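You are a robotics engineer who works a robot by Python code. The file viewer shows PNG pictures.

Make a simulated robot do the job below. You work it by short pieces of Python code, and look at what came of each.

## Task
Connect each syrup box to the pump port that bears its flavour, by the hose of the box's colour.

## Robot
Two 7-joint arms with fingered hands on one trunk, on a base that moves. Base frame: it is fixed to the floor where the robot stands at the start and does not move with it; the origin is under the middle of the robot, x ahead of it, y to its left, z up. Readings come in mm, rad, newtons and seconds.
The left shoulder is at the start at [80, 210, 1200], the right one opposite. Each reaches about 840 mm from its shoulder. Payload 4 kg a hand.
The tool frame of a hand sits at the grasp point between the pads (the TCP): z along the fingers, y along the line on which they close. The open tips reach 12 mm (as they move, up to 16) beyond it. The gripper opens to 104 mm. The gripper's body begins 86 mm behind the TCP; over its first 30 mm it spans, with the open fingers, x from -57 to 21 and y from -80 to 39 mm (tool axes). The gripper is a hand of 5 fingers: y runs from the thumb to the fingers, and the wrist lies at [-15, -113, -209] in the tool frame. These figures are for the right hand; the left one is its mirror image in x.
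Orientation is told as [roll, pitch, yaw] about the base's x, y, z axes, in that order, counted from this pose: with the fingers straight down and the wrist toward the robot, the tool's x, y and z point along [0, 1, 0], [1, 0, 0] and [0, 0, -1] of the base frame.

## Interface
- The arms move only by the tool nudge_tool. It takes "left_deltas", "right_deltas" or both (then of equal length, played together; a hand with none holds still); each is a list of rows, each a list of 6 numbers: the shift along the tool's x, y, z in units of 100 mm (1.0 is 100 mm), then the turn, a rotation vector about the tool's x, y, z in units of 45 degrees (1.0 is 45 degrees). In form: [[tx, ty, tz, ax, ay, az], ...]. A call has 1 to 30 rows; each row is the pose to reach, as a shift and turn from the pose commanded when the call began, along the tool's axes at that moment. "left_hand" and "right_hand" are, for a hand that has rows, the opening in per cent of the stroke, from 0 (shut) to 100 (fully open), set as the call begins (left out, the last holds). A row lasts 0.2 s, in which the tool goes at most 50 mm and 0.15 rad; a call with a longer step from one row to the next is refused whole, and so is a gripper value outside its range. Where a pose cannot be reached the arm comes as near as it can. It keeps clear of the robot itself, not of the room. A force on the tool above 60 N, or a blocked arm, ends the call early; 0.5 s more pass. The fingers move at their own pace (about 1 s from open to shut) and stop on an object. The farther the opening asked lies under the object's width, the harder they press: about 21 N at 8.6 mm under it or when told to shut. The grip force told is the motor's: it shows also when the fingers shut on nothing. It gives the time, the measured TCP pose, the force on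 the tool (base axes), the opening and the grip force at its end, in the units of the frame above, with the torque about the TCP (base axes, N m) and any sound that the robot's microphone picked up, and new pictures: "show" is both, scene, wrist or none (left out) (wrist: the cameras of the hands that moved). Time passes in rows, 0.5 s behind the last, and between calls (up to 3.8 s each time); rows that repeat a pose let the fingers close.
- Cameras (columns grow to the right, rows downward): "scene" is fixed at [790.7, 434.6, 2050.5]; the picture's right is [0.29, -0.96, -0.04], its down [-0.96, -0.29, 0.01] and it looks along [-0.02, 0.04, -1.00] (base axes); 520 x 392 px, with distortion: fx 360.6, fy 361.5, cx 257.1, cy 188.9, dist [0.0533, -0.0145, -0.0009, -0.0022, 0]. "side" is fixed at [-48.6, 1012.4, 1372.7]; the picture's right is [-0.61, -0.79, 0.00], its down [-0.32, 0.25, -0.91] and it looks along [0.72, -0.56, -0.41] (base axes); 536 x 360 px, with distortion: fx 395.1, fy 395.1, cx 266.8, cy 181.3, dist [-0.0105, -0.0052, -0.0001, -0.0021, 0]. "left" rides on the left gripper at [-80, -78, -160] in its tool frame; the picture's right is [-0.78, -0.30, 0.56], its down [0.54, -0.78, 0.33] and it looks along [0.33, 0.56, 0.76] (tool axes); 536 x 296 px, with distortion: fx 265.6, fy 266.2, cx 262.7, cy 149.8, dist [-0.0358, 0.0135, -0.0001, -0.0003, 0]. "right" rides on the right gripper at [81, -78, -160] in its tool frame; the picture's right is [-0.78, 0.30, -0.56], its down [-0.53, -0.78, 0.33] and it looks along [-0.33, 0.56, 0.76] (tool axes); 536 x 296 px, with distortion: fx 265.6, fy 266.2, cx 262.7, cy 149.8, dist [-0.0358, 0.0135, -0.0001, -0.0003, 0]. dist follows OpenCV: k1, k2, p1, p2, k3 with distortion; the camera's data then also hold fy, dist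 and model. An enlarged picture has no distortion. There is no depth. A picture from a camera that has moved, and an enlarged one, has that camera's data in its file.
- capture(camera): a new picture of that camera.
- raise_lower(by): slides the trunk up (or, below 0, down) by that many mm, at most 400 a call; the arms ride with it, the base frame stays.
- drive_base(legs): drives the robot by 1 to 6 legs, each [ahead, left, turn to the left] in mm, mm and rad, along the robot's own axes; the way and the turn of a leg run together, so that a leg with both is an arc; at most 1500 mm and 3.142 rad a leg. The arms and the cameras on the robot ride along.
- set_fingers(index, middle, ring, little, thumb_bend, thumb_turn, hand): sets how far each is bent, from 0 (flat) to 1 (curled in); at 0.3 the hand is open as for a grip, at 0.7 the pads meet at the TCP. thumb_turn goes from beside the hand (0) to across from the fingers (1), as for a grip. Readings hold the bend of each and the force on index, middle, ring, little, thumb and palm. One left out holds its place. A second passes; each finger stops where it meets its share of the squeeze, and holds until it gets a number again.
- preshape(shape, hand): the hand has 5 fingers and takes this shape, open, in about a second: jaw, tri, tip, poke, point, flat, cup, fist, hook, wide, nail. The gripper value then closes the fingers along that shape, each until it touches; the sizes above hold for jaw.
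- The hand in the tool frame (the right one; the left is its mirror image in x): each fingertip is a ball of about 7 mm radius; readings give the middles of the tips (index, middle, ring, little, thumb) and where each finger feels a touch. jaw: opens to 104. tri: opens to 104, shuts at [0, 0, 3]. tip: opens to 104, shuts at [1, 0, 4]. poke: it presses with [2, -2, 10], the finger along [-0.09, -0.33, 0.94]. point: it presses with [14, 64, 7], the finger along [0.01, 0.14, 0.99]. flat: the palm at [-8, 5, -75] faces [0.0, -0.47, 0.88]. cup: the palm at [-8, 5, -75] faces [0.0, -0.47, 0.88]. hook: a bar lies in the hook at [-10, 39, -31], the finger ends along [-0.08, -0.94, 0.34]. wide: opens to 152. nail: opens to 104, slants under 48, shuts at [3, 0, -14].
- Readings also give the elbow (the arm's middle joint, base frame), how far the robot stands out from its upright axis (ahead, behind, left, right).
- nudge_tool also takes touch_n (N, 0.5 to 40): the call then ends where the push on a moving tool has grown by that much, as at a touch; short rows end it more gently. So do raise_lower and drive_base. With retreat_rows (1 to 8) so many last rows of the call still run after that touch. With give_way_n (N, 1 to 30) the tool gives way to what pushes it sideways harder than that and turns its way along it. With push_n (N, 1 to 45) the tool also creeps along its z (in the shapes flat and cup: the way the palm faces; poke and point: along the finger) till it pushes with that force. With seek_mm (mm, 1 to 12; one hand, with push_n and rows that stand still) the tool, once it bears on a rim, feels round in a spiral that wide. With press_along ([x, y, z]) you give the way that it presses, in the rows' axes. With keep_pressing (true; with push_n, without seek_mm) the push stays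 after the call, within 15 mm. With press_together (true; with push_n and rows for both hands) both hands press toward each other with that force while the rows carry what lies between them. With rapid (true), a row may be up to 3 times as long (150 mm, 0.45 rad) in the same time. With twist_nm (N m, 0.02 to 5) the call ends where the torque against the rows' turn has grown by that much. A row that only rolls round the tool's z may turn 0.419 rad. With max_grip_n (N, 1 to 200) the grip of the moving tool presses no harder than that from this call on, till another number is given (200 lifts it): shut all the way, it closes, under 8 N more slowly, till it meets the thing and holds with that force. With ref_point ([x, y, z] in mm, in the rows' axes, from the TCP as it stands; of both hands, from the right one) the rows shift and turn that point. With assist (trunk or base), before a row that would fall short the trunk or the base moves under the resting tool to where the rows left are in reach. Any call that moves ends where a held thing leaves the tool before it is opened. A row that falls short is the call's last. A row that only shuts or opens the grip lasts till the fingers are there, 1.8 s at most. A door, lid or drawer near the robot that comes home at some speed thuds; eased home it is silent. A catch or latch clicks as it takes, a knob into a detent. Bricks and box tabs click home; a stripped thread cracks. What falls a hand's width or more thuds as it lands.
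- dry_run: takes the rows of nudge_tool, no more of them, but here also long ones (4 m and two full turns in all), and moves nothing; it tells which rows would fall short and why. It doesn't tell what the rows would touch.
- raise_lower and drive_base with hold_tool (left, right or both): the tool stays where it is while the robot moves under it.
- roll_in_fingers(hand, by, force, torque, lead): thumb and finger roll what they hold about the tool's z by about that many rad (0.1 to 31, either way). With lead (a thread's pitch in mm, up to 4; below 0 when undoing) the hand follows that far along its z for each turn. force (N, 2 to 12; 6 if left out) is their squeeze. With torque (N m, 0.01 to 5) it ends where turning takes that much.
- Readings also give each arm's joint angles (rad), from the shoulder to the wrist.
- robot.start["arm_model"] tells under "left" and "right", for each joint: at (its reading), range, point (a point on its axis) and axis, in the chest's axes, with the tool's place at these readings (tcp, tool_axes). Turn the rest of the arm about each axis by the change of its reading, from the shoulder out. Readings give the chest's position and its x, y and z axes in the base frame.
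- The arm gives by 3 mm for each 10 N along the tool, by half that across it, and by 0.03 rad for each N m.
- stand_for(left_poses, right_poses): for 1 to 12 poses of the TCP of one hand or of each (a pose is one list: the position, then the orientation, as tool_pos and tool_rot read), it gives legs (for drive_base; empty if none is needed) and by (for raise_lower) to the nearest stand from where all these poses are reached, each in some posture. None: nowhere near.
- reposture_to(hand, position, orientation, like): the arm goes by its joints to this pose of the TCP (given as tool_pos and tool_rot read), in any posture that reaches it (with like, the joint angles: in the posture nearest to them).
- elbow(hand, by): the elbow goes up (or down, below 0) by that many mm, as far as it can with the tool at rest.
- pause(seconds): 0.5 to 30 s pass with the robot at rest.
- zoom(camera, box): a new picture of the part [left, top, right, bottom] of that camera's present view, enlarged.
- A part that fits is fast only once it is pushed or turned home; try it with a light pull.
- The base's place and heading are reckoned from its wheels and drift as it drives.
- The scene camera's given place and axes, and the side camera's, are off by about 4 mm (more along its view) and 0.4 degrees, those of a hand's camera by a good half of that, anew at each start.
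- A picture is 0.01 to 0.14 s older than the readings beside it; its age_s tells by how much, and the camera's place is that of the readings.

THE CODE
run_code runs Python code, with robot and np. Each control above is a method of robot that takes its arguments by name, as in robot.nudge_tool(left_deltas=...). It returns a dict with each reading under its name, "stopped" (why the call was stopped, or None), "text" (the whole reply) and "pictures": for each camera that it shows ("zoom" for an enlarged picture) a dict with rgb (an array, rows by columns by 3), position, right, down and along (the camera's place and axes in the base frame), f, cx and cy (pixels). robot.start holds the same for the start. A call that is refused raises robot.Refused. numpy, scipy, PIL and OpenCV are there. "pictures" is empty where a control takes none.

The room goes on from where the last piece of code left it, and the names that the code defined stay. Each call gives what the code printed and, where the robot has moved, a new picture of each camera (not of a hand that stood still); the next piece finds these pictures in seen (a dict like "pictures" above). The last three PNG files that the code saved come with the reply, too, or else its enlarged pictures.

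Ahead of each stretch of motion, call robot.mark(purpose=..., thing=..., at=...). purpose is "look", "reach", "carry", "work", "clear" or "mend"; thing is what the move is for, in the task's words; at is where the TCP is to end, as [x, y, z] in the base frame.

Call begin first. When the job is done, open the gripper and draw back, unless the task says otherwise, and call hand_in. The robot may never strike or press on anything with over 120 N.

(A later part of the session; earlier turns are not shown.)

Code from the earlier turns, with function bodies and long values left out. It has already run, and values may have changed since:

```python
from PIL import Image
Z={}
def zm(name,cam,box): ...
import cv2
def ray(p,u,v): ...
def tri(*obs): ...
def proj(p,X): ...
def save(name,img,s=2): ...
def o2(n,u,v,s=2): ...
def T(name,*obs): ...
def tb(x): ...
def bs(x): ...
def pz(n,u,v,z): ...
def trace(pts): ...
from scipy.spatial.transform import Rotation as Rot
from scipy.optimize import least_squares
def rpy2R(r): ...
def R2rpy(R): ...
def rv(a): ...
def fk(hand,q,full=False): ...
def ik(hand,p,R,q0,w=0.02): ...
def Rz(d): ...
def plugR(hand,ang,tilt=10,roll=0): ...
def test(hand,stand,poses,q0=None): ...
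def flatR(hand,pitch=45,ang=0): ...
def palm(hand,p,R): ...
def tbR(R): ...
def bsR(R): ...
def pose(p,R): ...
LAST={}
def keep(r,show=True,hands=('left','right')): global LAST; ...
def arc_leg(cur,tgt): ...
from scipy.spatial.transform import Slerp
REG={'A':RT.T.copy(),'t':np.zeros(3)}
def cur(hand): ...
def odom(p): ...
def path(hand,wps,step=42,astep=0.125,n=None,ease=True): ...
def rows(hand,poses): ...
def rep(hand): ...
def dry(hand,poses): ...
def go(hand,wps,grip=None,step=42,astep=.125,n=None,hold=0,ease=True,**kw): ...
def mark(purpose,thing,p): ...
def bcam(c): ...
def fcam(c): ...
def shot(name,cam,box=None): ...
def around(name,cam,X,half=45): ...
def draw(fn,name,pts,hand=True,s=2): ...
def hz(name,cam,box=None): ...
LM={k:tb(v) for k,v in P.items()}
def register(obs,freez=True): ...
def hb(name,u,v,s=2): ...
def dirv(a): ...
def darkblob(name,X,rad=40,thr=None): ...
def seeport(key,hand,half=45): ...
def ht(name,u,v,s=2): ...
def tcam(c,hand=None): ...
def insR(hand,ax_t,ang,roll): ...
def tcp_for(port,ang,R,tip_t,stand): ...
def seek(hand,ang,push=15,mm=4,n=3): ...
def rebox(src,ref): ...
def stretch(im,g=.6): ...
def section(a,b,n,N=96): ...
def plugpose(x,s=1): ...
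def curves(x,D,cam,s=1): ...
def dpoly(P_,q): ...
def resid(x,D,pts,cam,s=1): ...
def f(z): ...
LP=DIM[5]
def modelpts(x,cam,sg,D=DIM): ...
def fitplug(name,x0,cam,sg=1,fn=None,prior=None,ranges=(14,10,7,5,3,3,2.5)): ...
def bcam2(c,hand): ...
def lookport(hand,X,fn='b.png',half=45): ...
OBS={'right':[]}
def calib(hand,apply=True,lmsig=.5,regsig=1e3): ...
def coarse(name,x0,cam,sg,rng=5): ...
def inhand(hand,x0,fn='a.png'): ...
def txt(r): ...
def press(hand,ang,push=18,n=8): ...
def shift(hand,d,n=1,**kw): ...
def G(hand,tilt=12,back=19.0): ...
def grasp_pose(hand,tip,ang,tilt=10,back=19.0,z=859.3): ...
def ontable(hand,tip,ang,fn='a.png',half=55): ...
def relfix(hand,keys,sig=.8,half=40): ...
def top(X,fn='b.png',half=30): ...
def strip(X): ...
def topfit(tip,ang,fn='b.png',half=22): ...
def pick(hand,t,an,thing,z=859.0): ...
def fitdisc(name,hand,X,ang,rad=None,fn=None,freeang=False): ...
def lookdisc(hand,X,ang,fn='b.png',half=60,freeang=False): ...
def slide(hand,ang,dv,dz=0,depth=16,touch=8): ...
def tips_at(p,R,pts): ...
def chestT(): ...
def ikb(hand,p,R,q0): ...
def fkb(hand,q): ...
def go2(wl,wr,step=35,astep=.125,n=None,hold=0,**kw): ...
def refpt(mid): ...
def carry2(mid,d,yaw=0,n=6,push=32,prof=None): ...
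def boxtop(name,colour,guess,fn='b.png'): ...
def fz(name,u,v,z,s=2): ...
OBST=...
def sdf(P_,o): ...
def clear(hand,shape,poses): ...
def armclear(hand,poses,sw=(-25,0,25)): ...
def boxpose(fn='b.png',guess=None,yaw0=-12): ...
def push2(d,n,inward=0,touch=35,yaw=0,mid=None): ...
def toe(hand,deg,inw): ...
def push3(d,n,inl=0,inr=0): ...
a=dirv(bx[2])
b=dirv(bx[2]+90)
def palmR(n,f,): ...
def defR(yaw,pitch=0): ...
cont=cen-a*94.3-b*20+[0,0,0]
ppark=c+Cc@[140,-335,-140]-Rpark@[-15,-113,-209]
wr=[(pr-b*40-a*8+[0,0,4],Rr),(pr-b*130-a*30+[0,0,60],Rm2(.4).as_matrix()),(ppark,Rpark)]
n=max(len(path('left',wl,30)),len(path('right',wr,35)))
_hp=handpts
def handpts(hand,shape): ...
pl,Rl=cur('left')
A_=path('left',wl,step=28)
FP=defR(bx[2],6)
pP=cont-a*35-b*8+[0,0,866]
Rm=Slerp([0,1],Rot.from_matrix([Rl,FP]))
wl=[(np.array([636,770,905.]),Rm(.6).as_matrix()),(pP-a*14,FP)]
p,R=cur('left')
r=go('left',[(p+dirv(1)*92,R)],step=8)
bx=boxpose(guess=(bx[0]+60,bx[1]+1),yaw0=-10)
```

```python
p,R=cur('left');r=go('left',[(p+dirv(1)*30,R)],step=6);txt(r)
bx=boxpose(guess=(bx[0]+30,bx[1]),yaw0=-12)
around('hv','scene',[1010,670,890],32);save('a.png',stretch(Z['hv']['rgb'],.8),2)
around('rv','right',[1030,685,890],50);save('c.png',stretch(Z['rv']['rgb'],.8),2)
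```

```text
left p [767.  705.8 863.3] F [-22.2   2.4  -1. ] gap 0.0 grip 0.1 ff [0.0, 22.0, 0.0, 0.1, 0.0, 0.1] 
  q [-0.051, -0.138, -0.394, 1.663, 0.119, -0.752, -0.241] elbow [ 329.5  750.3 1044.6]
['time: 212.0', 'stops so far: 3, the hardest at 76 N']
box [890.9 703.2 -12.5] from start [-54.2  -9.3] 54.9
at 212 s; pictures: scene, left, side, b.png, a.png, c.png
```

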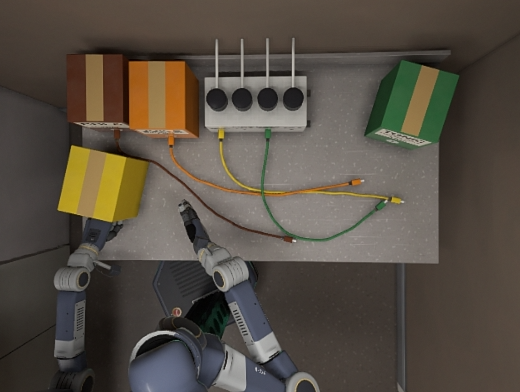

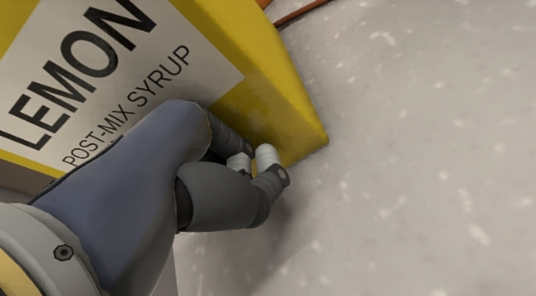

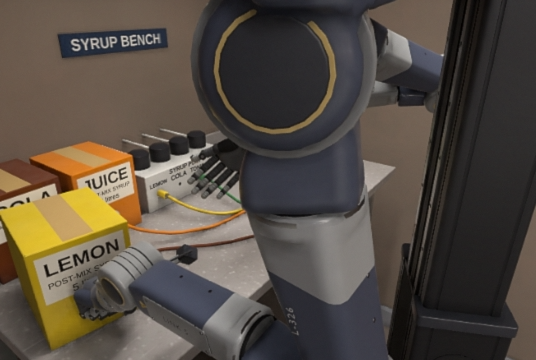

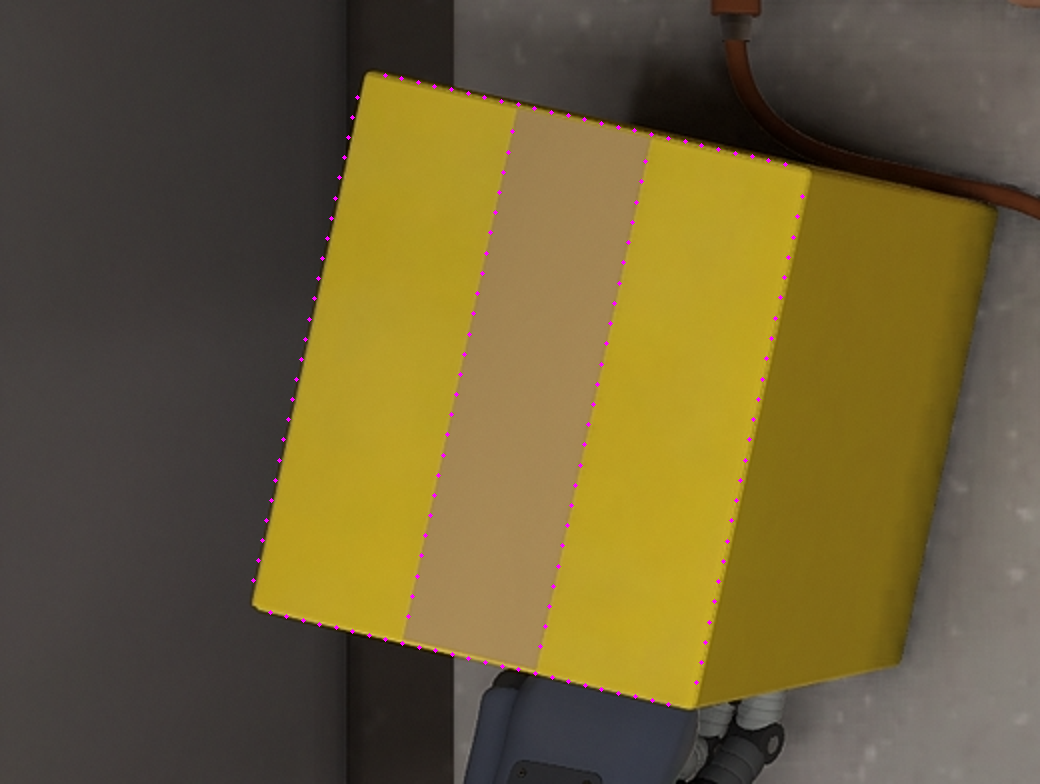

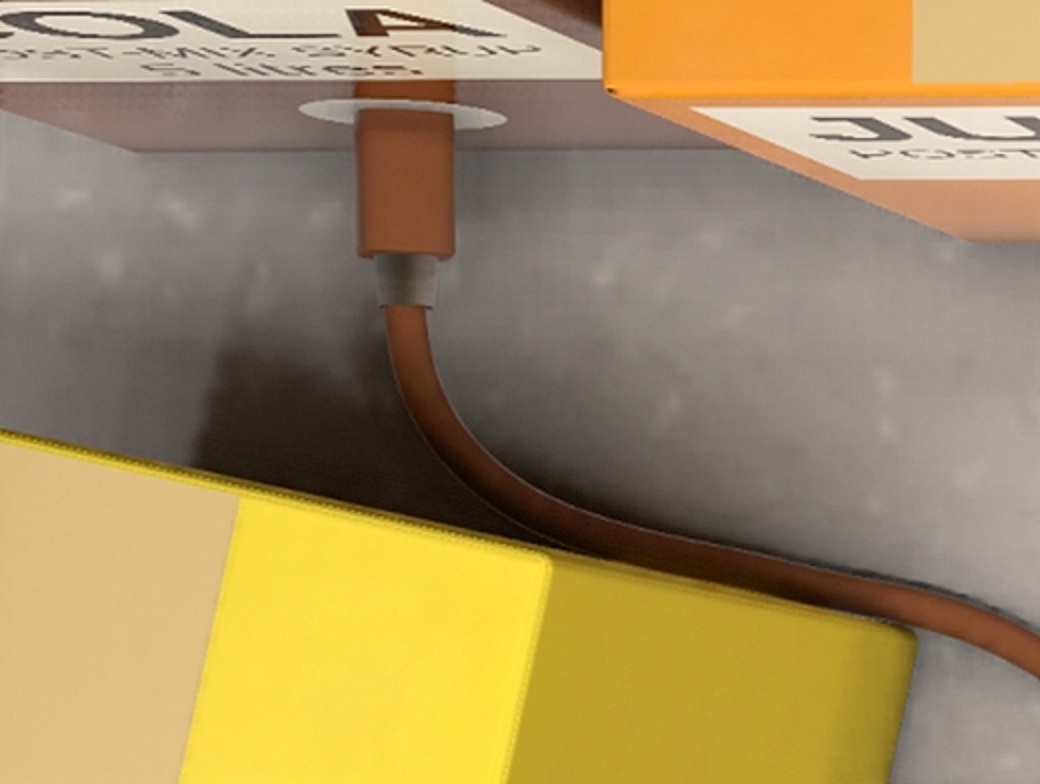

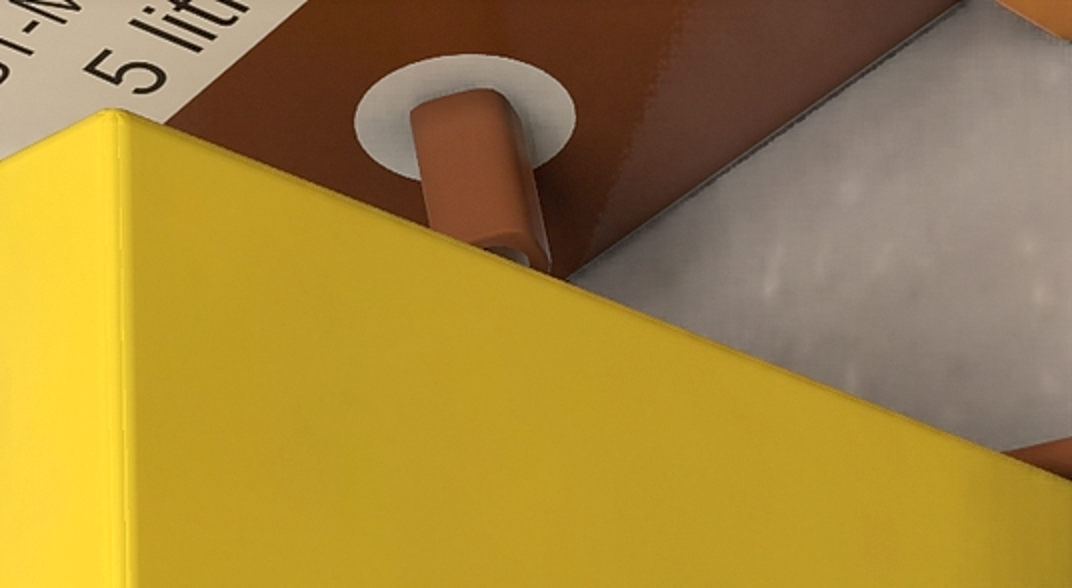

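```python
p,R=cur('left');r=go('left',[(p+dirv(3)*14,R)],step=5);txt(r)
bx=boxpose(guess=(bx[0]+13,bx[1]),yaw0=-13)
around('hv','scene',[1010,670,890],32);save('a.png',stretch(Z['hv']['rgb'],.8),2)
zm('t_R2','scene',[255,160,415,260]);save('c.png',Z['t_R2']['rgb'],2)
```

```text
left p [779.7 707.9 862.9] F [-23.    1.6  -1.3] gap 0.0 grip 0.0 ff [0.0, 19.8, 0.1, 0.0, 0.1, 0.1] 
  q [-0.052, -0.098, -0.401, 1.621, 0.122, -0.73, -0.229] elbow [ 338.6  753.7 1039.4]
['time: 213.4', 'stops so far: 3, the hardest at 76 N']
box [902.2 702.5 -13.2] from start [-42.8 -10. ] 44.0
at 213 s; pictures: scene, left, side, b.png, a.png, c.png
```

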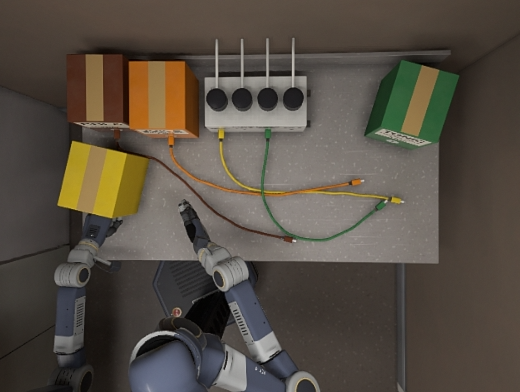

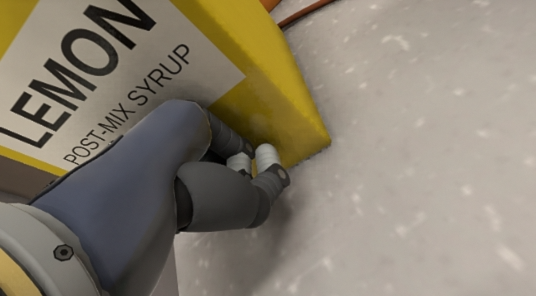

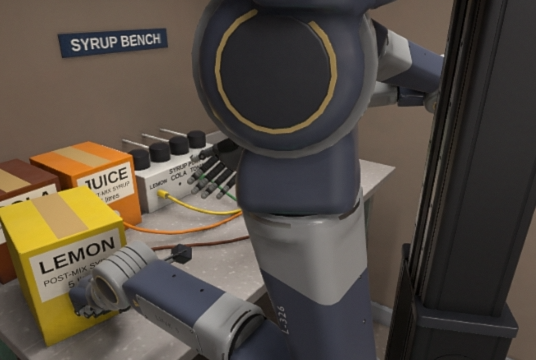

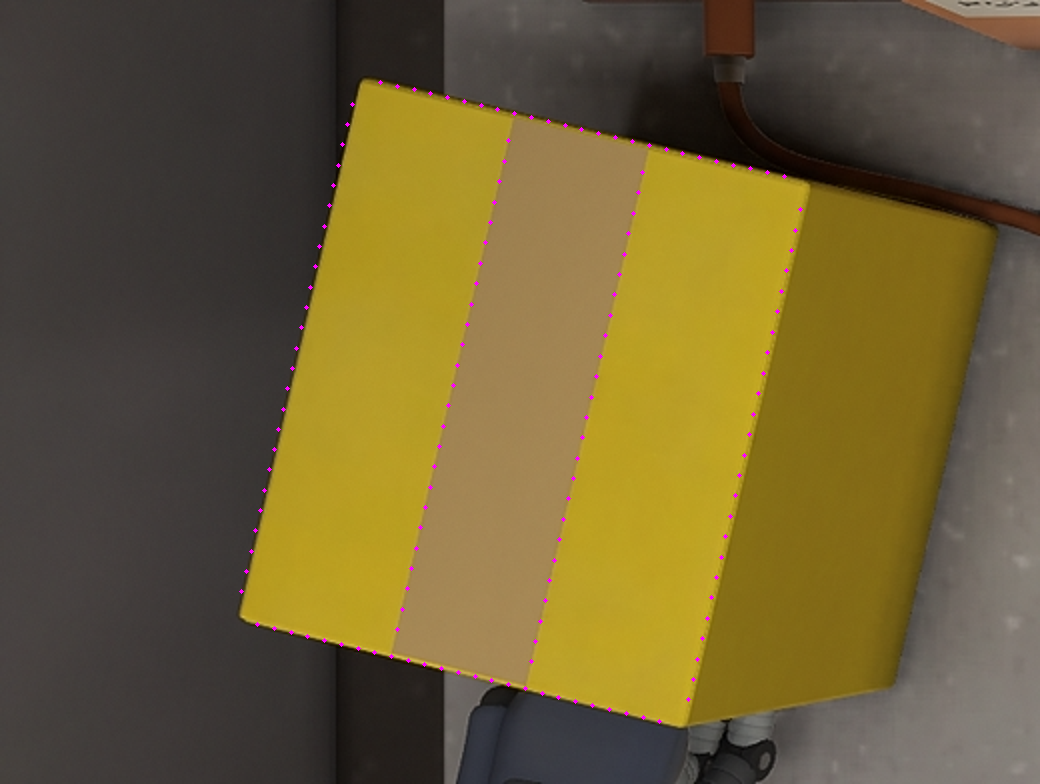

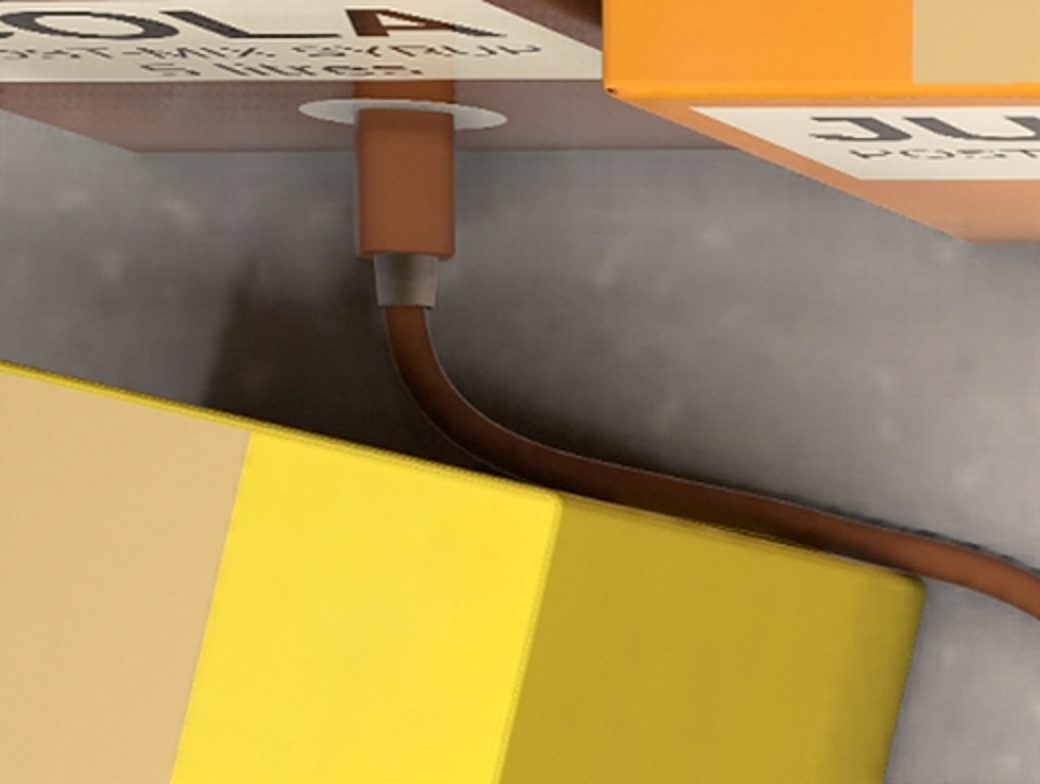

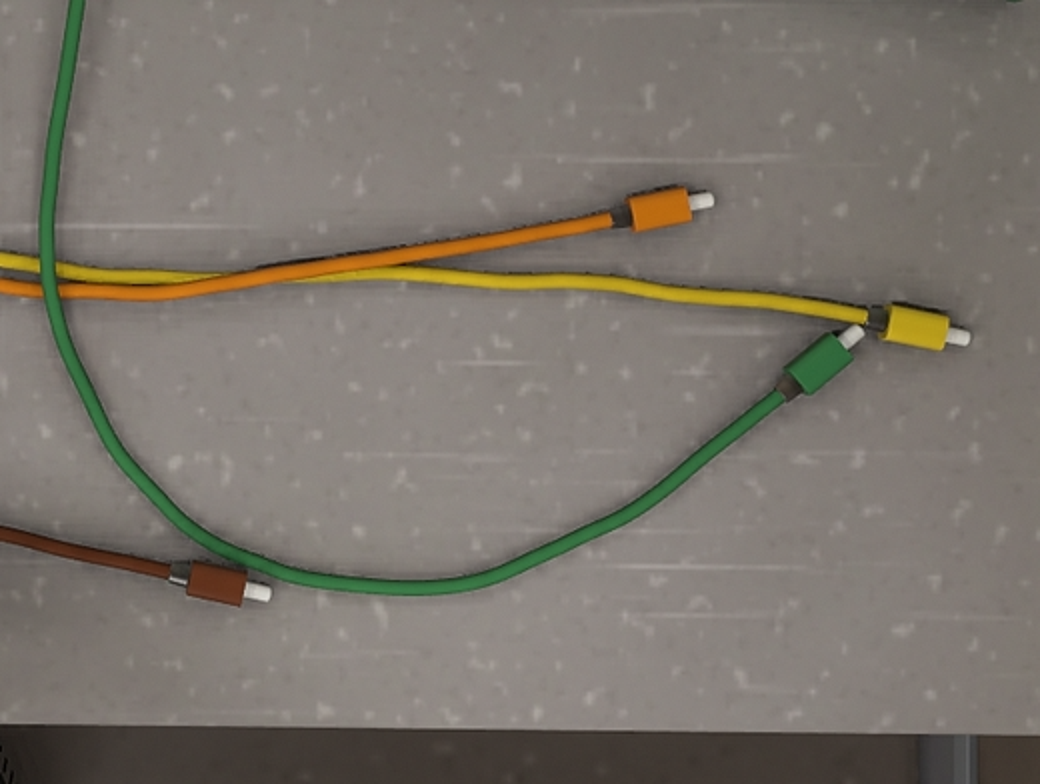

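```python
OBST['lemon'][0]=bx[:2]+[0,-.7];OBST['lemon'][1]=bx[2]
def zt(v): return 855.7+0.0033*(v-354)
def plug_from(name,tip,col):
    t=fz(name,*tip,854.5);c=fz(name,*col,854.5);a=np.degrees(np.arctan2(t[1]-c[1],t[0]-c[0]));t[2]=855.6;print(t,round(a,1),round(float(np.linalg.norm((t-c)[:2])),1));return t,a
PL={k:plug_from('t_R2',*v) for k,v in dict(o=((714,200),(611,219)),g=((861,331),(781,394)),y=((970,338),(868,318)),b=((271,594),(170,572))).items()}
LM['lemon_port']=np.array([*(OBST['lemon'][0]-94.3*dirv(bx[2])[:2]),896.4]);AL=bx[2];AT=-17.0
print(LM['lemon_port'],LM['tonic_port'])
gf,ga=G('left',10);tipL=gf+ga*LP
def insP(port,ang,roll,stand): R=insR('left',ga,ang,roll);return tcp_for(port,ang,R,tipL,stand),R
LA=[('oR',*grasp_pose('left',*PL['o'])),('p4',*insP(LM['p4'],0,15,-25)),('gR',*grasp_pose('left',*PL['g'])),('tonic',*insP(LM['tonic_port'],AT,28,-25)),('bR',*grasp_pose('left',*PL['b'])),('p2',*insP(LM['p2'],0,15,-25)),('yR',*grasp_pose('left',*PL['y'])),('lemon',*insP(LM['lemon_port'],AL,10,-25))]
for st in [(450,60,-15,1320),(450,60,-25,1320),(430,90,-25,1300)]:
    print(st);test('left',st,LA,np.array([-.5,.3,.4,1.6,-.5,-1.3,1.]))
```

```text
[ 903.2 -109.8  855.6] -79.4 51.9
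[ 837.7 -182.5  855.6] -51.2 50.5
[ 834.4 -236.1  855.6] -101.1 51.1
[704.1 110.9 855.6] -101.9 52.1
[810.4 723.3 896.4] [1023.4 -185.1  896.3]
(450, 60, -15, 1320)
oR         e=0 er=0.00 [-0.81, 0.24, 0.13, 1.39, -0.57, -1.23, 1.27] elbow [ 602.  194. 1024.]
p4         e=0 er=0.00 [-0.6, 0.82, 1.01, 1.06, -1.06, -1.45, 1.7] elbow [ 705.   70. 1108.]
gR         e=0 er=0.00 [-1.33, 0.61, 0.56, 0.96, -0.97, -1.53, 1.91] elbow [ 566.   83. 1065.]
tonic      e=0 er=0.00 [-0.61, 1.19, 0.75, 0.16, -0.93, -1.26, 2.19] elbow [ 744.   23. 1195.]
bR         e=0 er=0.00 [-0.85, -0.91, 0.08, 2.11, -0.5, -0.71, 1.24] elbow [ 468.  465. 1153.]
p2         e=0 er=0.00 [-0.29, 0.67, 0.88, 1.22, -0.84, -1.43, 1.39] elbow [ 722.  137. 1077.]
yR         e=0 er=0.00 [-0.97, 0.43, 0.11, 1.15, -0.52, -1.09, 1.11] elbow [ 613.  140. 1039.]
lemon      e=0 er=0.00 [-1.1, -0.89, 1.91, 1.08, 0.68, -1.02, 0.66] elbow [ 514.  461. 1126.]
(450, 60, -25, 1320)
oR         e=0 er=0.00 [-0.73, 0.12, 0.18, 1.53, -0.57, -1.26, 1.29] elbow [ 612.  200. 1020.]
p4         e=0 er=0.00 [-0.53, 0.75, 1.13, 1.24, -1.05, -1.45, 1.6] elbow [ 707.   42. 1096.]
gR         e=0 er=0.00 [-1.33, 0.52, 0.69, 1.12, -0.99, -1.57, 1.9] elbow [ 570.   85. 1052.]
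tonic      e=0 er=0.00 [-0.67, 1.05, 1.05, 0.62, -1.06, -1.34, 1.98] elbow [ 707.  -21. 1163.]
bR         e=0 er=0.00 [-0.77, -1.06, 0.01, 2.12, -0.72, -0.68, 1.54] elbow [ 512.  469. 1191.]
p2         e=0 er=0.00 [-0.13, 0.58, 0.92, 1.36, -0.77, -1.45, 1.31] elbow [ 730.  120. 1063.]
yR         e=0 er=0.00 [-0.89, 0.31, 0.16, 1.31, -0.53, -1.14, 1.13] elbow [ 624.  144. 1029.]
lemon      e=0 er=0.00 [-0.9, -0.91, 1.94, 1.0, 0.75, -0.99, 0.54] elbow [ 537.  439. 1132.]
(430, 90, -25, 1300)
oR         e=0 er=0.00 [-0.77, 0.25, 0.26, 1.45, -0.59, -1.29, 1.23] elbow [ 604.  192. 1005.]
p4         e=0 er=0.00 [-0.51, 0.87, 1.13, 1.14, -1.15, -1.45, 1.64] elbow [ 706.   54. 1101.]
gR         e=0 er=0.00 [-1.33, 0.71, 0.9, 1.01, -1.2, -1.48, 1.83] elbow [ 537.   68. 1064.]
tonic      e=0 er=0.00 [-0.54, 1.19, 1.03, 0.32, -1.16, -1.31, 2.12] elbow [ 729.    9. 1180.]
bR         e=0 er=0.00 [-0.78, -0.94, 0.05, 2.18, -0.56, -0.81, 1.35] elbow [ 499.  484. 1141.]
p2         e=0 er=0.00 [-0.19, 0.69, 0.97, 1.3, -0.89, -1.47, 1.33] elbow [ 728.  125. 1063.]
yR         e=0 er=0.00 [-0.94, 0.45, 0.28, 1.21, -0.57, -1.14, 1.06] elbow [ 606.  134. 1022.]
lemon      e=0 er=0.00 [-0.89, -0.87, 1.95, 1.16, 0.66, -1.1, 0.65] elbow [ 516.  460. 1102.]
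at 213 s; pictures: none, as the robot has not moved
```

```python
p,R=cur('left');mark('clear','lemon box',[700,705,965])
Rn=defR(10,0);Rm=Slerp([0,1],Rot.from_matrix([R,Rn]))
r=go('left',[(p-dirv(-10)*45+[0,0,6],R),((705,700,965),Rm(1).as_matrix())],step=28)
bx=boxpose(guess=(902,702),yaw0=-13)
def base_bench():
    x,y,h=LAST['robot x, y, heading'];q=REG['A']@[x,y,0]+REG['t'];d=REG['A']@[np.cos(h),np.sin(h),0];return np.array([q[0],q[1],np.arctan2(d[1],d[0])])
leg=arc_leg(base_bench(),[450,40,np.radians(-25)]);print(base_bench(),leg)
mark('reach','orange hose',LA[0][1])
r=keep(robot.drive_base(legs=[leg]));txt(r);rep('left');rep('right');print(base_bench()*[1,1,57.3])
r=keep(robot.preshape(shape='tri',hand='left'))
```

```text
left p [719.9 699.5 970.7] F [1.2 0.3 0.8] gap 0.0 grip 0.0 ff [0.0, 0.0, 0.0, 0.0, 0.0, 0.1] 
  q [-0.106, 0.002, -0.625, 2.019, -0.267, -1.499, 0.412] elbow [ 371.7  771.8 1041. ]
box [902.8 702.6 -13.3] from start [-42.3 -10. ] 43.4
[403.4 538.3   0.4] [48.899599451916515, -514.2267339869486, -0.8695152397159971]
['time: 224.3', 'stops so far: 3, the hardest at 76 N']
left p [ 776.8 -115.1  969.3] F [-0.2 -0.  -0.3] gap 0.0 grip 0.0 ff [0.0, 0.0, 0.1, 0.0, 0.0, 0.0] 
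  q [-0.105, 0.003, -0.623, 2.019, -0.264, -1.501, 0.407] elbow [ 606.2  203.1 1037.8]
right p [ 630.1 -287.8 1062.3] F [-0.4  0.4  0. ] gap 0.1 grip 0.1 ff [0.1, 0.1, 0.0, 0.1, 0.0, 0.0] 
  q [-0.656, -1.157, 0.855, 2.293, 1.494, -0.698, 1.016] elbow [ 154.7 -240.  1230.2]
[453.2  27.4 -25.7]
at 225 s; pictures: scene, right, left, side, b.png
```

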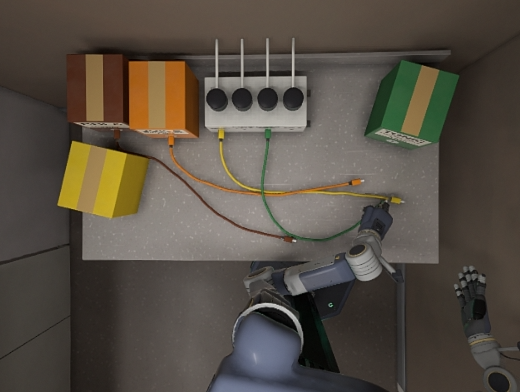

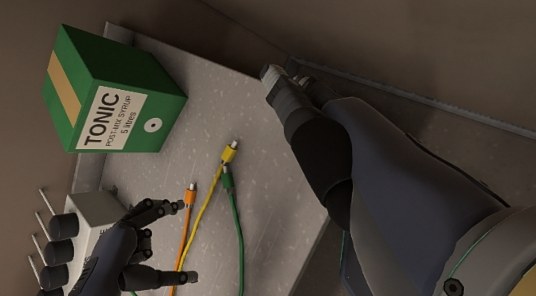

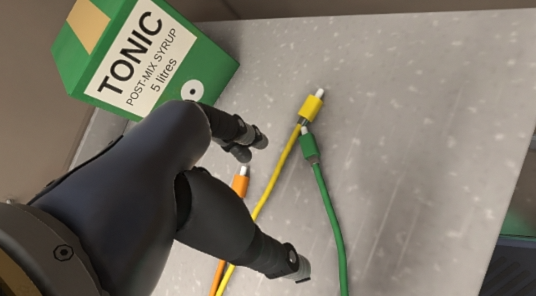

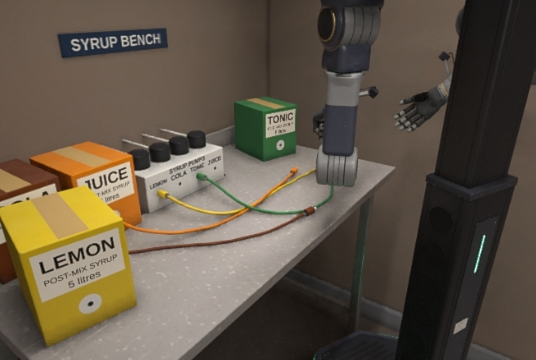

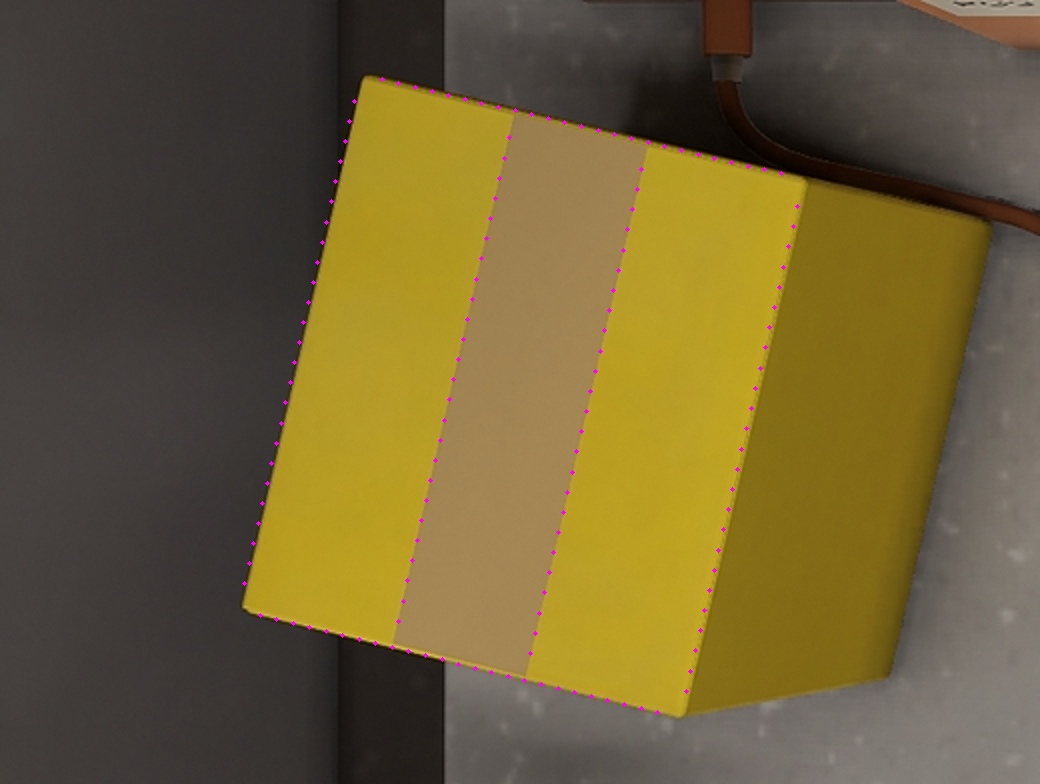

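```python
hz('R1','right',[130,110,280,215]);hz('L1','left',[170,70,360,200])
save('a.png',Z['R1']['rgb']);save('b.png',Z['L1']['rgb'])
around('S1','side',[1023,-185,895],25);save('c.png',Z['S1']['rgb'])
```

```text
at 225 s; pictures: a.png, b.png, c.png
```

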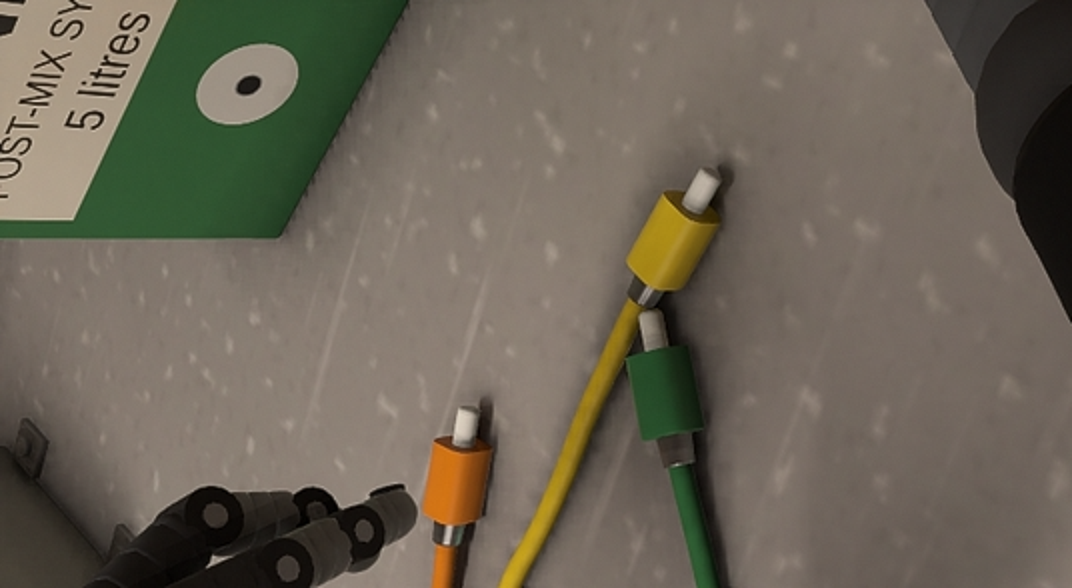

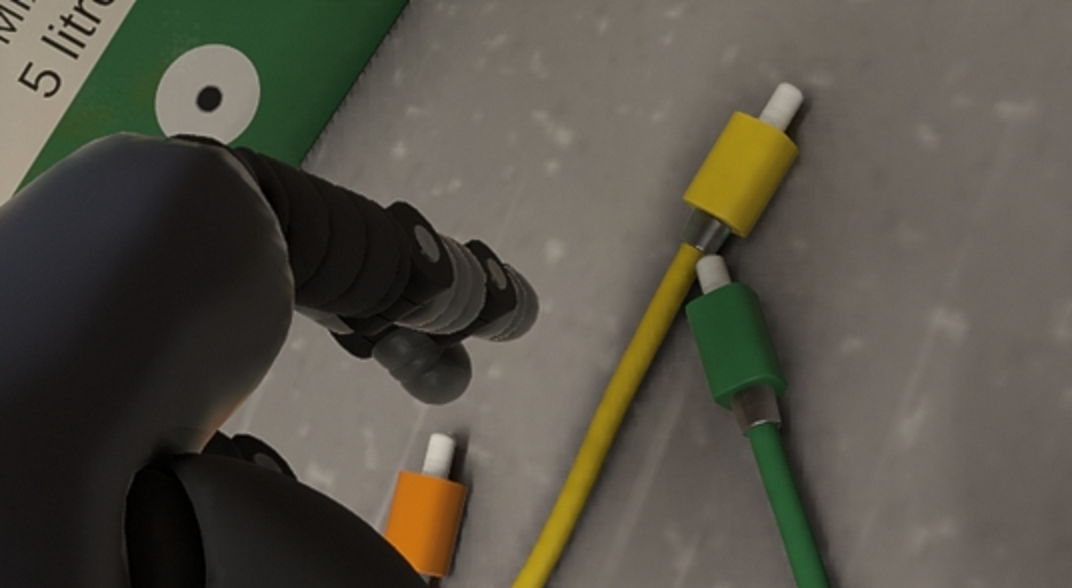

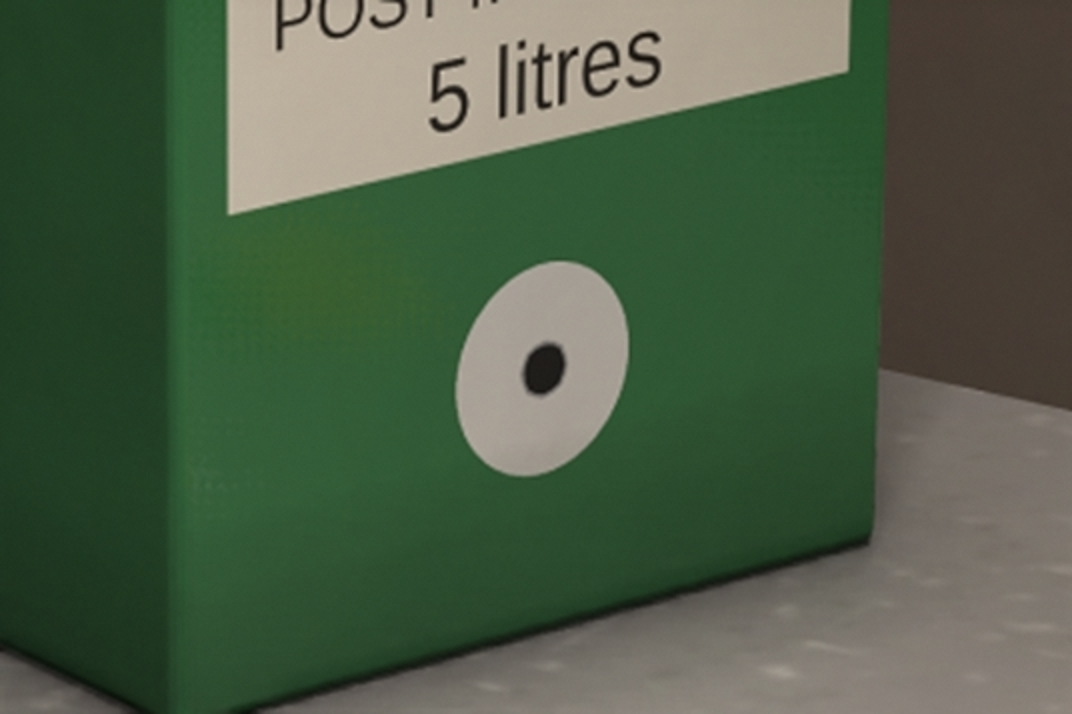

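```python
for k,v in PL.items(): LM[k+'R_tip']=v[0].copy();LM[k+'R_col']=v[0]-dirv(v[1])*51.7-[0,0,.6]
OR=[('tonic_port',(248,85)),('yR_tip',(711,175)),('yR_col',(640,302)),('gR_tip',(651,315)),('gR_col',(680,463)),('oR_tip',(468,411)),('oR_col',(448,543))]
OL=[('tonic_port',(209,98)),('yR_tip',(790,90)),('yR_col',(695,249)),('gR_tip',(709,262)),('gR_col',(762,427)),('oR_tip',(443,439))]
def register2(obs):
    A0,t0=REG['A'].copy(),REG['t'].copy();c0=np.array([900,-100,0.])
    def f(x):
        Q=rv([0,0,x[0]/1000]);REG['A']=Q@A0;REG['t']=Q@(t0-c0)+c0+x[1:4];e=[]
        for hand,k,(c,u,v) in obs:
            o,d=ray(bcam2(c,hand),u,v);e+=list(np.cross(d,LM[k]-o))
        return np.r_[e,x[3]*.2]
    s=least_squares(f,np.zeros(4));e=f(s.x)[:-1].reshape(-1,3);print('dyaw mrad, du, dv, dz',s.x,'res',np.linalg.norm(e,axis=1))
register2([('right',k,o2('R1',*uv)) for k,uv in OR]+[('left',k,o2('L1',*uv)) for k,uv in OL])
OBS['left']=[(k,*o2('L1',*uv)) for k,uv in OL]
rep('left');print(base_bench()*[1,1,57.3])
pg,Rg=grasp_pose('left',*PL['o']);print(pg)
wps=[(pg+[-10,-3,60],Rg),(pg+[0,0,30],Rg)]
dry('left',path('left',wps+[(pg,Rg)]))
mark('reach','orange hose',pg)
r=go('left',wps,grip=40,step=30);print(r['left_fingertips'])
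t,an,x=ontable('left',*PL['o'])
```

```text
dyaw mrad, du, dv, dz [12.9 -2.3 17.2  1.6] res [0.9 1.3 1.5 0.6 1.8 0.8 1.4 1.1 1.4 0.5 0.9 2.3 0.6]
left p [774.4 -99.  971.6] F [ 0.3 -1.  -0.4] gap 95.4 grip 0.0 ff [0.0, 0.0, 0.0, 0.0, 0.0, 0.0] 
  q [-0.105, 0.003, -0.623, 2.019, -0.262, -1.499, 0.407] elbow [ 600.   216.5 1039.4]
[449.3  38.8 -25. ]
[898.3 -76.7 859.3]
dry: every row is in reach
left fingertips at the last pose, as now bent (base frame): [[963.0, 229.0, 861.0], [954.0, 244.0, 857.0], [886.0, 238.0, 916.0], [879.0, 248.0, 920.0], [858.0, 182.0, 861.0]]
left p [900.5 -77.4 888. ] F [ 0.1  0.4 -0.2] gap 39.5 grip 0.1 ff [0.0, 0.1, 0.1, 0.0, 0.0, 0.0] 
  q [-0.044, 0.075, -0.511, 1.618, -0.506, -1.295, 1.281] elbow [ 617.   203.1 1038.3]
[[-8.7, 27.6, 4.9], [9.1, 29.0, 4.6], [24.9, -7.0, -56.1], [35.2, -8.6, -62.3], [-0.8, -29.6, 2.8]]
ot85 front [-11.8  -0.1  37.3] pitch,yaw,roll [9.7 0.6 4.7] tip [-25.5   0.1  39.6] inliers 121 / 129
tip bench [ 906.3 -108.9  853.5] ang -78.9 slope 0.5
at 228 s; pictures: scene, left, side, a.png
```

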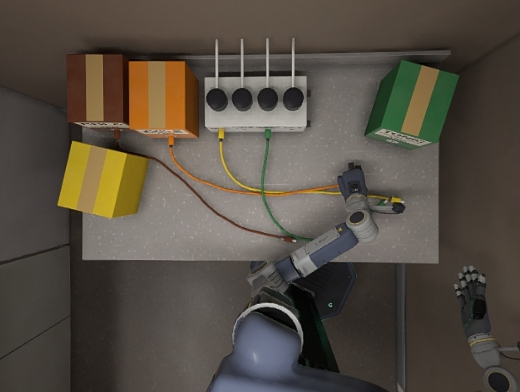

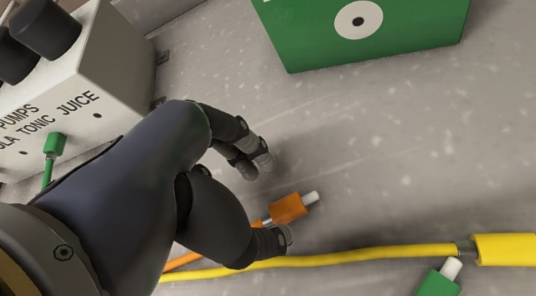

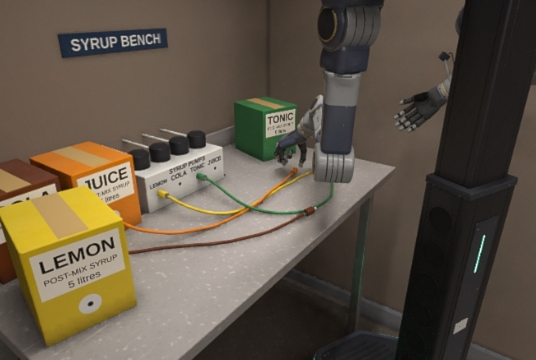

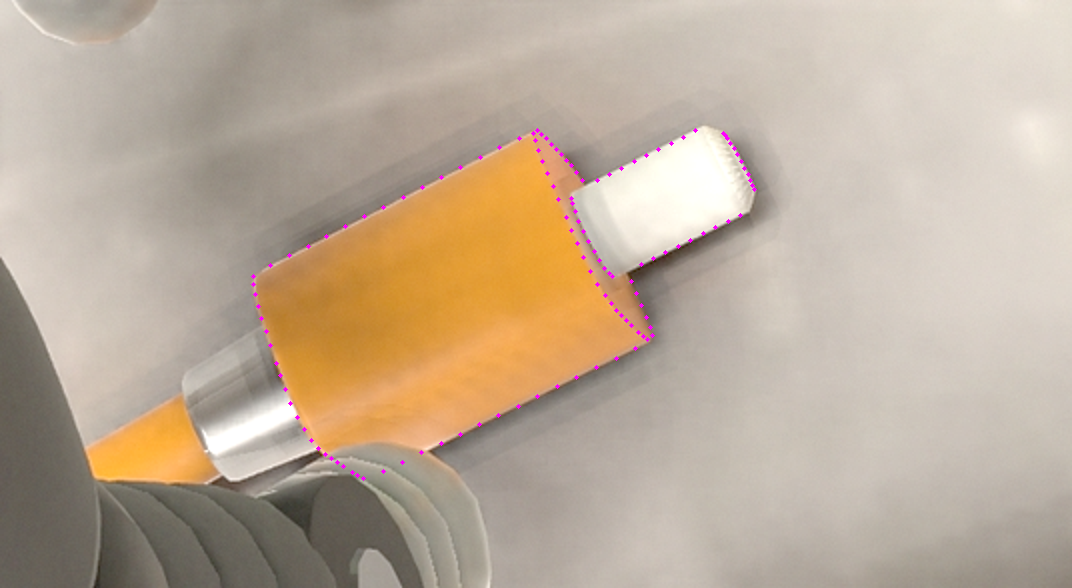

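```python
for i,k in enumerate(('tonic_port','p4','p2')):
    Y,ob=lookport('left',LM[k],fn=f'q{i}.png',half=30);OBS['left'].append((k,*ob))
c=Z['ot85'];u,v=proj(tcam(c,'left'),x[:3]+(-1)*plugpose(x,-1)[1][:,0]*LP);OBS['left'].append(('oR_tip',c,u,v))
L2=calib('left',regsig=np.array([4,1.5,1.5,1.]))
t,an,x=ontable('left',*PL['o'])
print('fingertips px',proj(tcam(Z[[k for k in Z if k.startswith('ot')][-1]],'left'),np.array(LAST['left_fingertips'])[[0,1,4]])*2)
hz('lf','left',[215,125,315,180]);c=tcam(Z['lf'],'left');im=np.array(Image.fromarray(stretch(Z['lf']['rgb']).astype(np.uint8)).resize((1072,592)))
for q_ in np.array(LAST['left_fingertips'])[:2]:
    u,v=(proj(c,q_)+.5)*2-.5;cv2.circle(im,(int(u),int(v)),int(7*c['f']*2/((q_-c['position'])@c['along'])),(255,0,255),1)
Image.fromarray(im).save('b.png')
```

```text
lp86 blob 231.3 164.6 [  78   82 5155] at z: [1022.9 -184.3  896.3]
lp87 blob 271.9 146.9 [  76   41 2226] at z: [1066.4  127.8  896.2]
lp88 blob 207.2 144.2 [  73   29 1488] at z: [1067.4  279.1  896.4]
reg [-0.1 -0.4 -0.5  0.5] mount [ 0.7 -1.7 -2.1] [ 1.6 -4.4 -1.8] cost 16.7 n 10 
 sd [2.4 1.  0.8 0.9 0.9 1.1 1.2 3.  2.2 2.6]
{'gR_col': [805.3, -142.9, 855.0], 'gR_tip': [837.8, -182.4, 855.6], 'oR_tip': [903.2, -109.3, 855.5], 'p2': [1064.5, 279.4, 896.4], 'p4': [1064.6, 128.9, 896.3], 'tonic_port': [1023.4, -185.3, 896.3], 'yR_col': [844.3, -185.3, 854.9], 'yR_tip': [834.4, -235.7, 855.5]}
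ot89 front [-11.9  -2.2  35.6] pitch,yaw,roll [9.4 0.7 4.6] tip [-25.5  -2.1  37.9] inliers 122 / 129
tip bench [ 903.6 -109.6  855.8] ang -78.8 slope 0.7
fingertips px [[ 263.7 -133.6]
 [  93.7  -40.8]
 [ 408.6  562.6]]
at 228 s; pictures: q2.png, a.png, b.png
```

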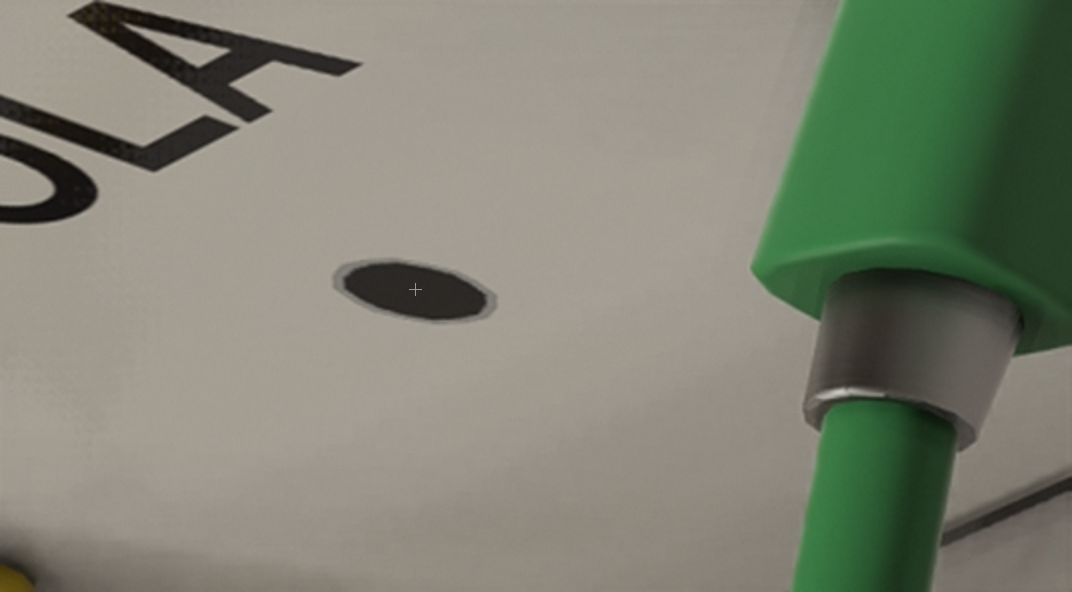

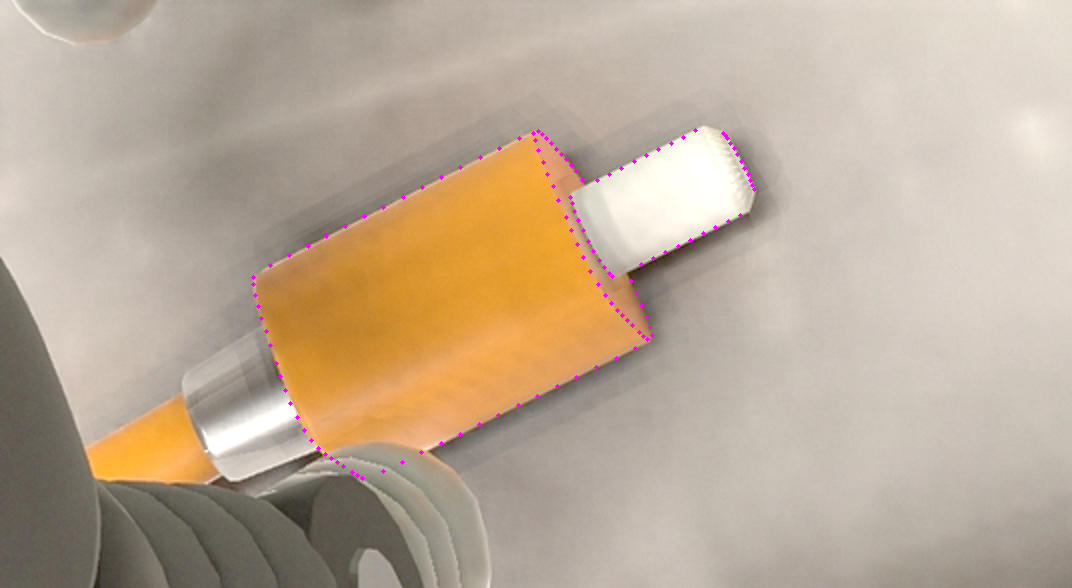

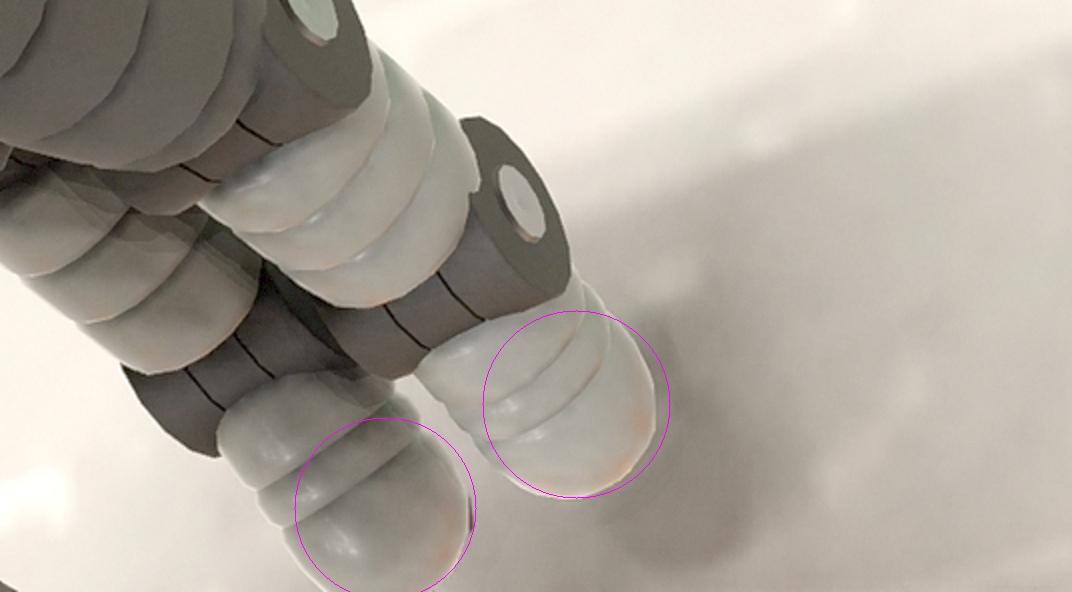

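```python
import inspect
print(cur('left'),t,an,PL)
print({k:np.round(v,1) for k,v in LM.items()})
c=robot.capture(camera='scene')['pictures']['scene'];save('a.png',c['rgb'],2)
c=robot.capture(camera='left')['pictures']['left'];save('b.png',c['rgb'],2)
```

```text
(array([900. , -77.9, 888.5]), array([[-0.2,  1. ,  0. ],
       [ 1. ,  0.2, -0.2],
       [-0.2, -0. , -1. ]])) [ 903.6 -109.6  855.8] -78.81389581396422 {'o': (array([ 903.2, -109.8,  855.6]), np.float64(-79.42468932768016)), 'g': (array([ 837.7, -182.5,  855.6]), np.float64(-51.22135855374988)), 'y': (array([ 834.4, -236.1,  855.6]), np.float64(-101.13193102855229)), 'b': (array([704.1, 110.9, 855.6]), np.float64(-101.94167966766788))}
{'yL_tip': array([915.3, 510. , 855.8]), 'oL_tip': array([831.8, 581.8, 855.7]), 'gL_tip': array([701.2, 647. , 855.7]), 'bL_tip': array([685.3, 566.9, 855.8]), 'yL_col': array([910. , 458.3, 854.2]), 'oL_col': array([835.1, 529.7, 855.3]), 'gL_col': array([708.5, 595.3, 856.2]), 'bL_col': array([685.7, 514.5, 856.3]), 'oR_col': array([893.7, -59. , 855. ]), 'yR_col': array([ 844.3, -185.3,  855. ]), 'gR_col': array([ 805.3, -142.2,  855. ]), 'bR_col': array([714.8, 161.5, 855. ]), 'p1': array([1064.7,  354.3,  896.4]), 'p2': array([1064.6,  279.3,  896.4]), 'p3': array([1064.6,  204. ,  896.4]), 'p4': array([1064.4,  129.1,  896.2]), 'tonic_port': array([1023.4, -185.1,  896.3]), 'juice_port': array([1044.4,  515.9,  896.8]), 'lem_FLtop': array([ 851.4,  791.8, 1035.2]), 'lem_FRtop': array([ 851. ,  634.1, 1035.4]), 'lem_BRtop': array([1038.9,  633.2, 1034.5]), 'lem_FRbot': array([852.3, 635.4, 848.4]), 'ton_FLtop': array([1048.9, -111.2, 1034.9]), 'ton_FRtop': array([1002.5, -262.5, 1037.2]), 'ton_FLbot': array([1047.6, -109.3,  848.9]), 'ton_BLtop': array([1227.7, -163.3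, 1035.7]), 'pump_FLtop': array([1068.1,  395.2,  956.7]), 'pump_FRtop': array([1068.2,   86.8,  953.8]), 'lemon_port': array([810.4, 723.3, 896.4]), 'cola_port': array([1064.8,  691. ,  896.4]), 'oR_tip': array([ 903.2, -109.8,  855.6]), 'gR_tip': array([ 837.7, -182.5,  855.6]), 'yR_tip': array([ 834.4, -236.1,  855.6]), 'bR_tip': array([704.1, 110.9, 855.6])}
at 228 s; pictures: a.png, b.png
```

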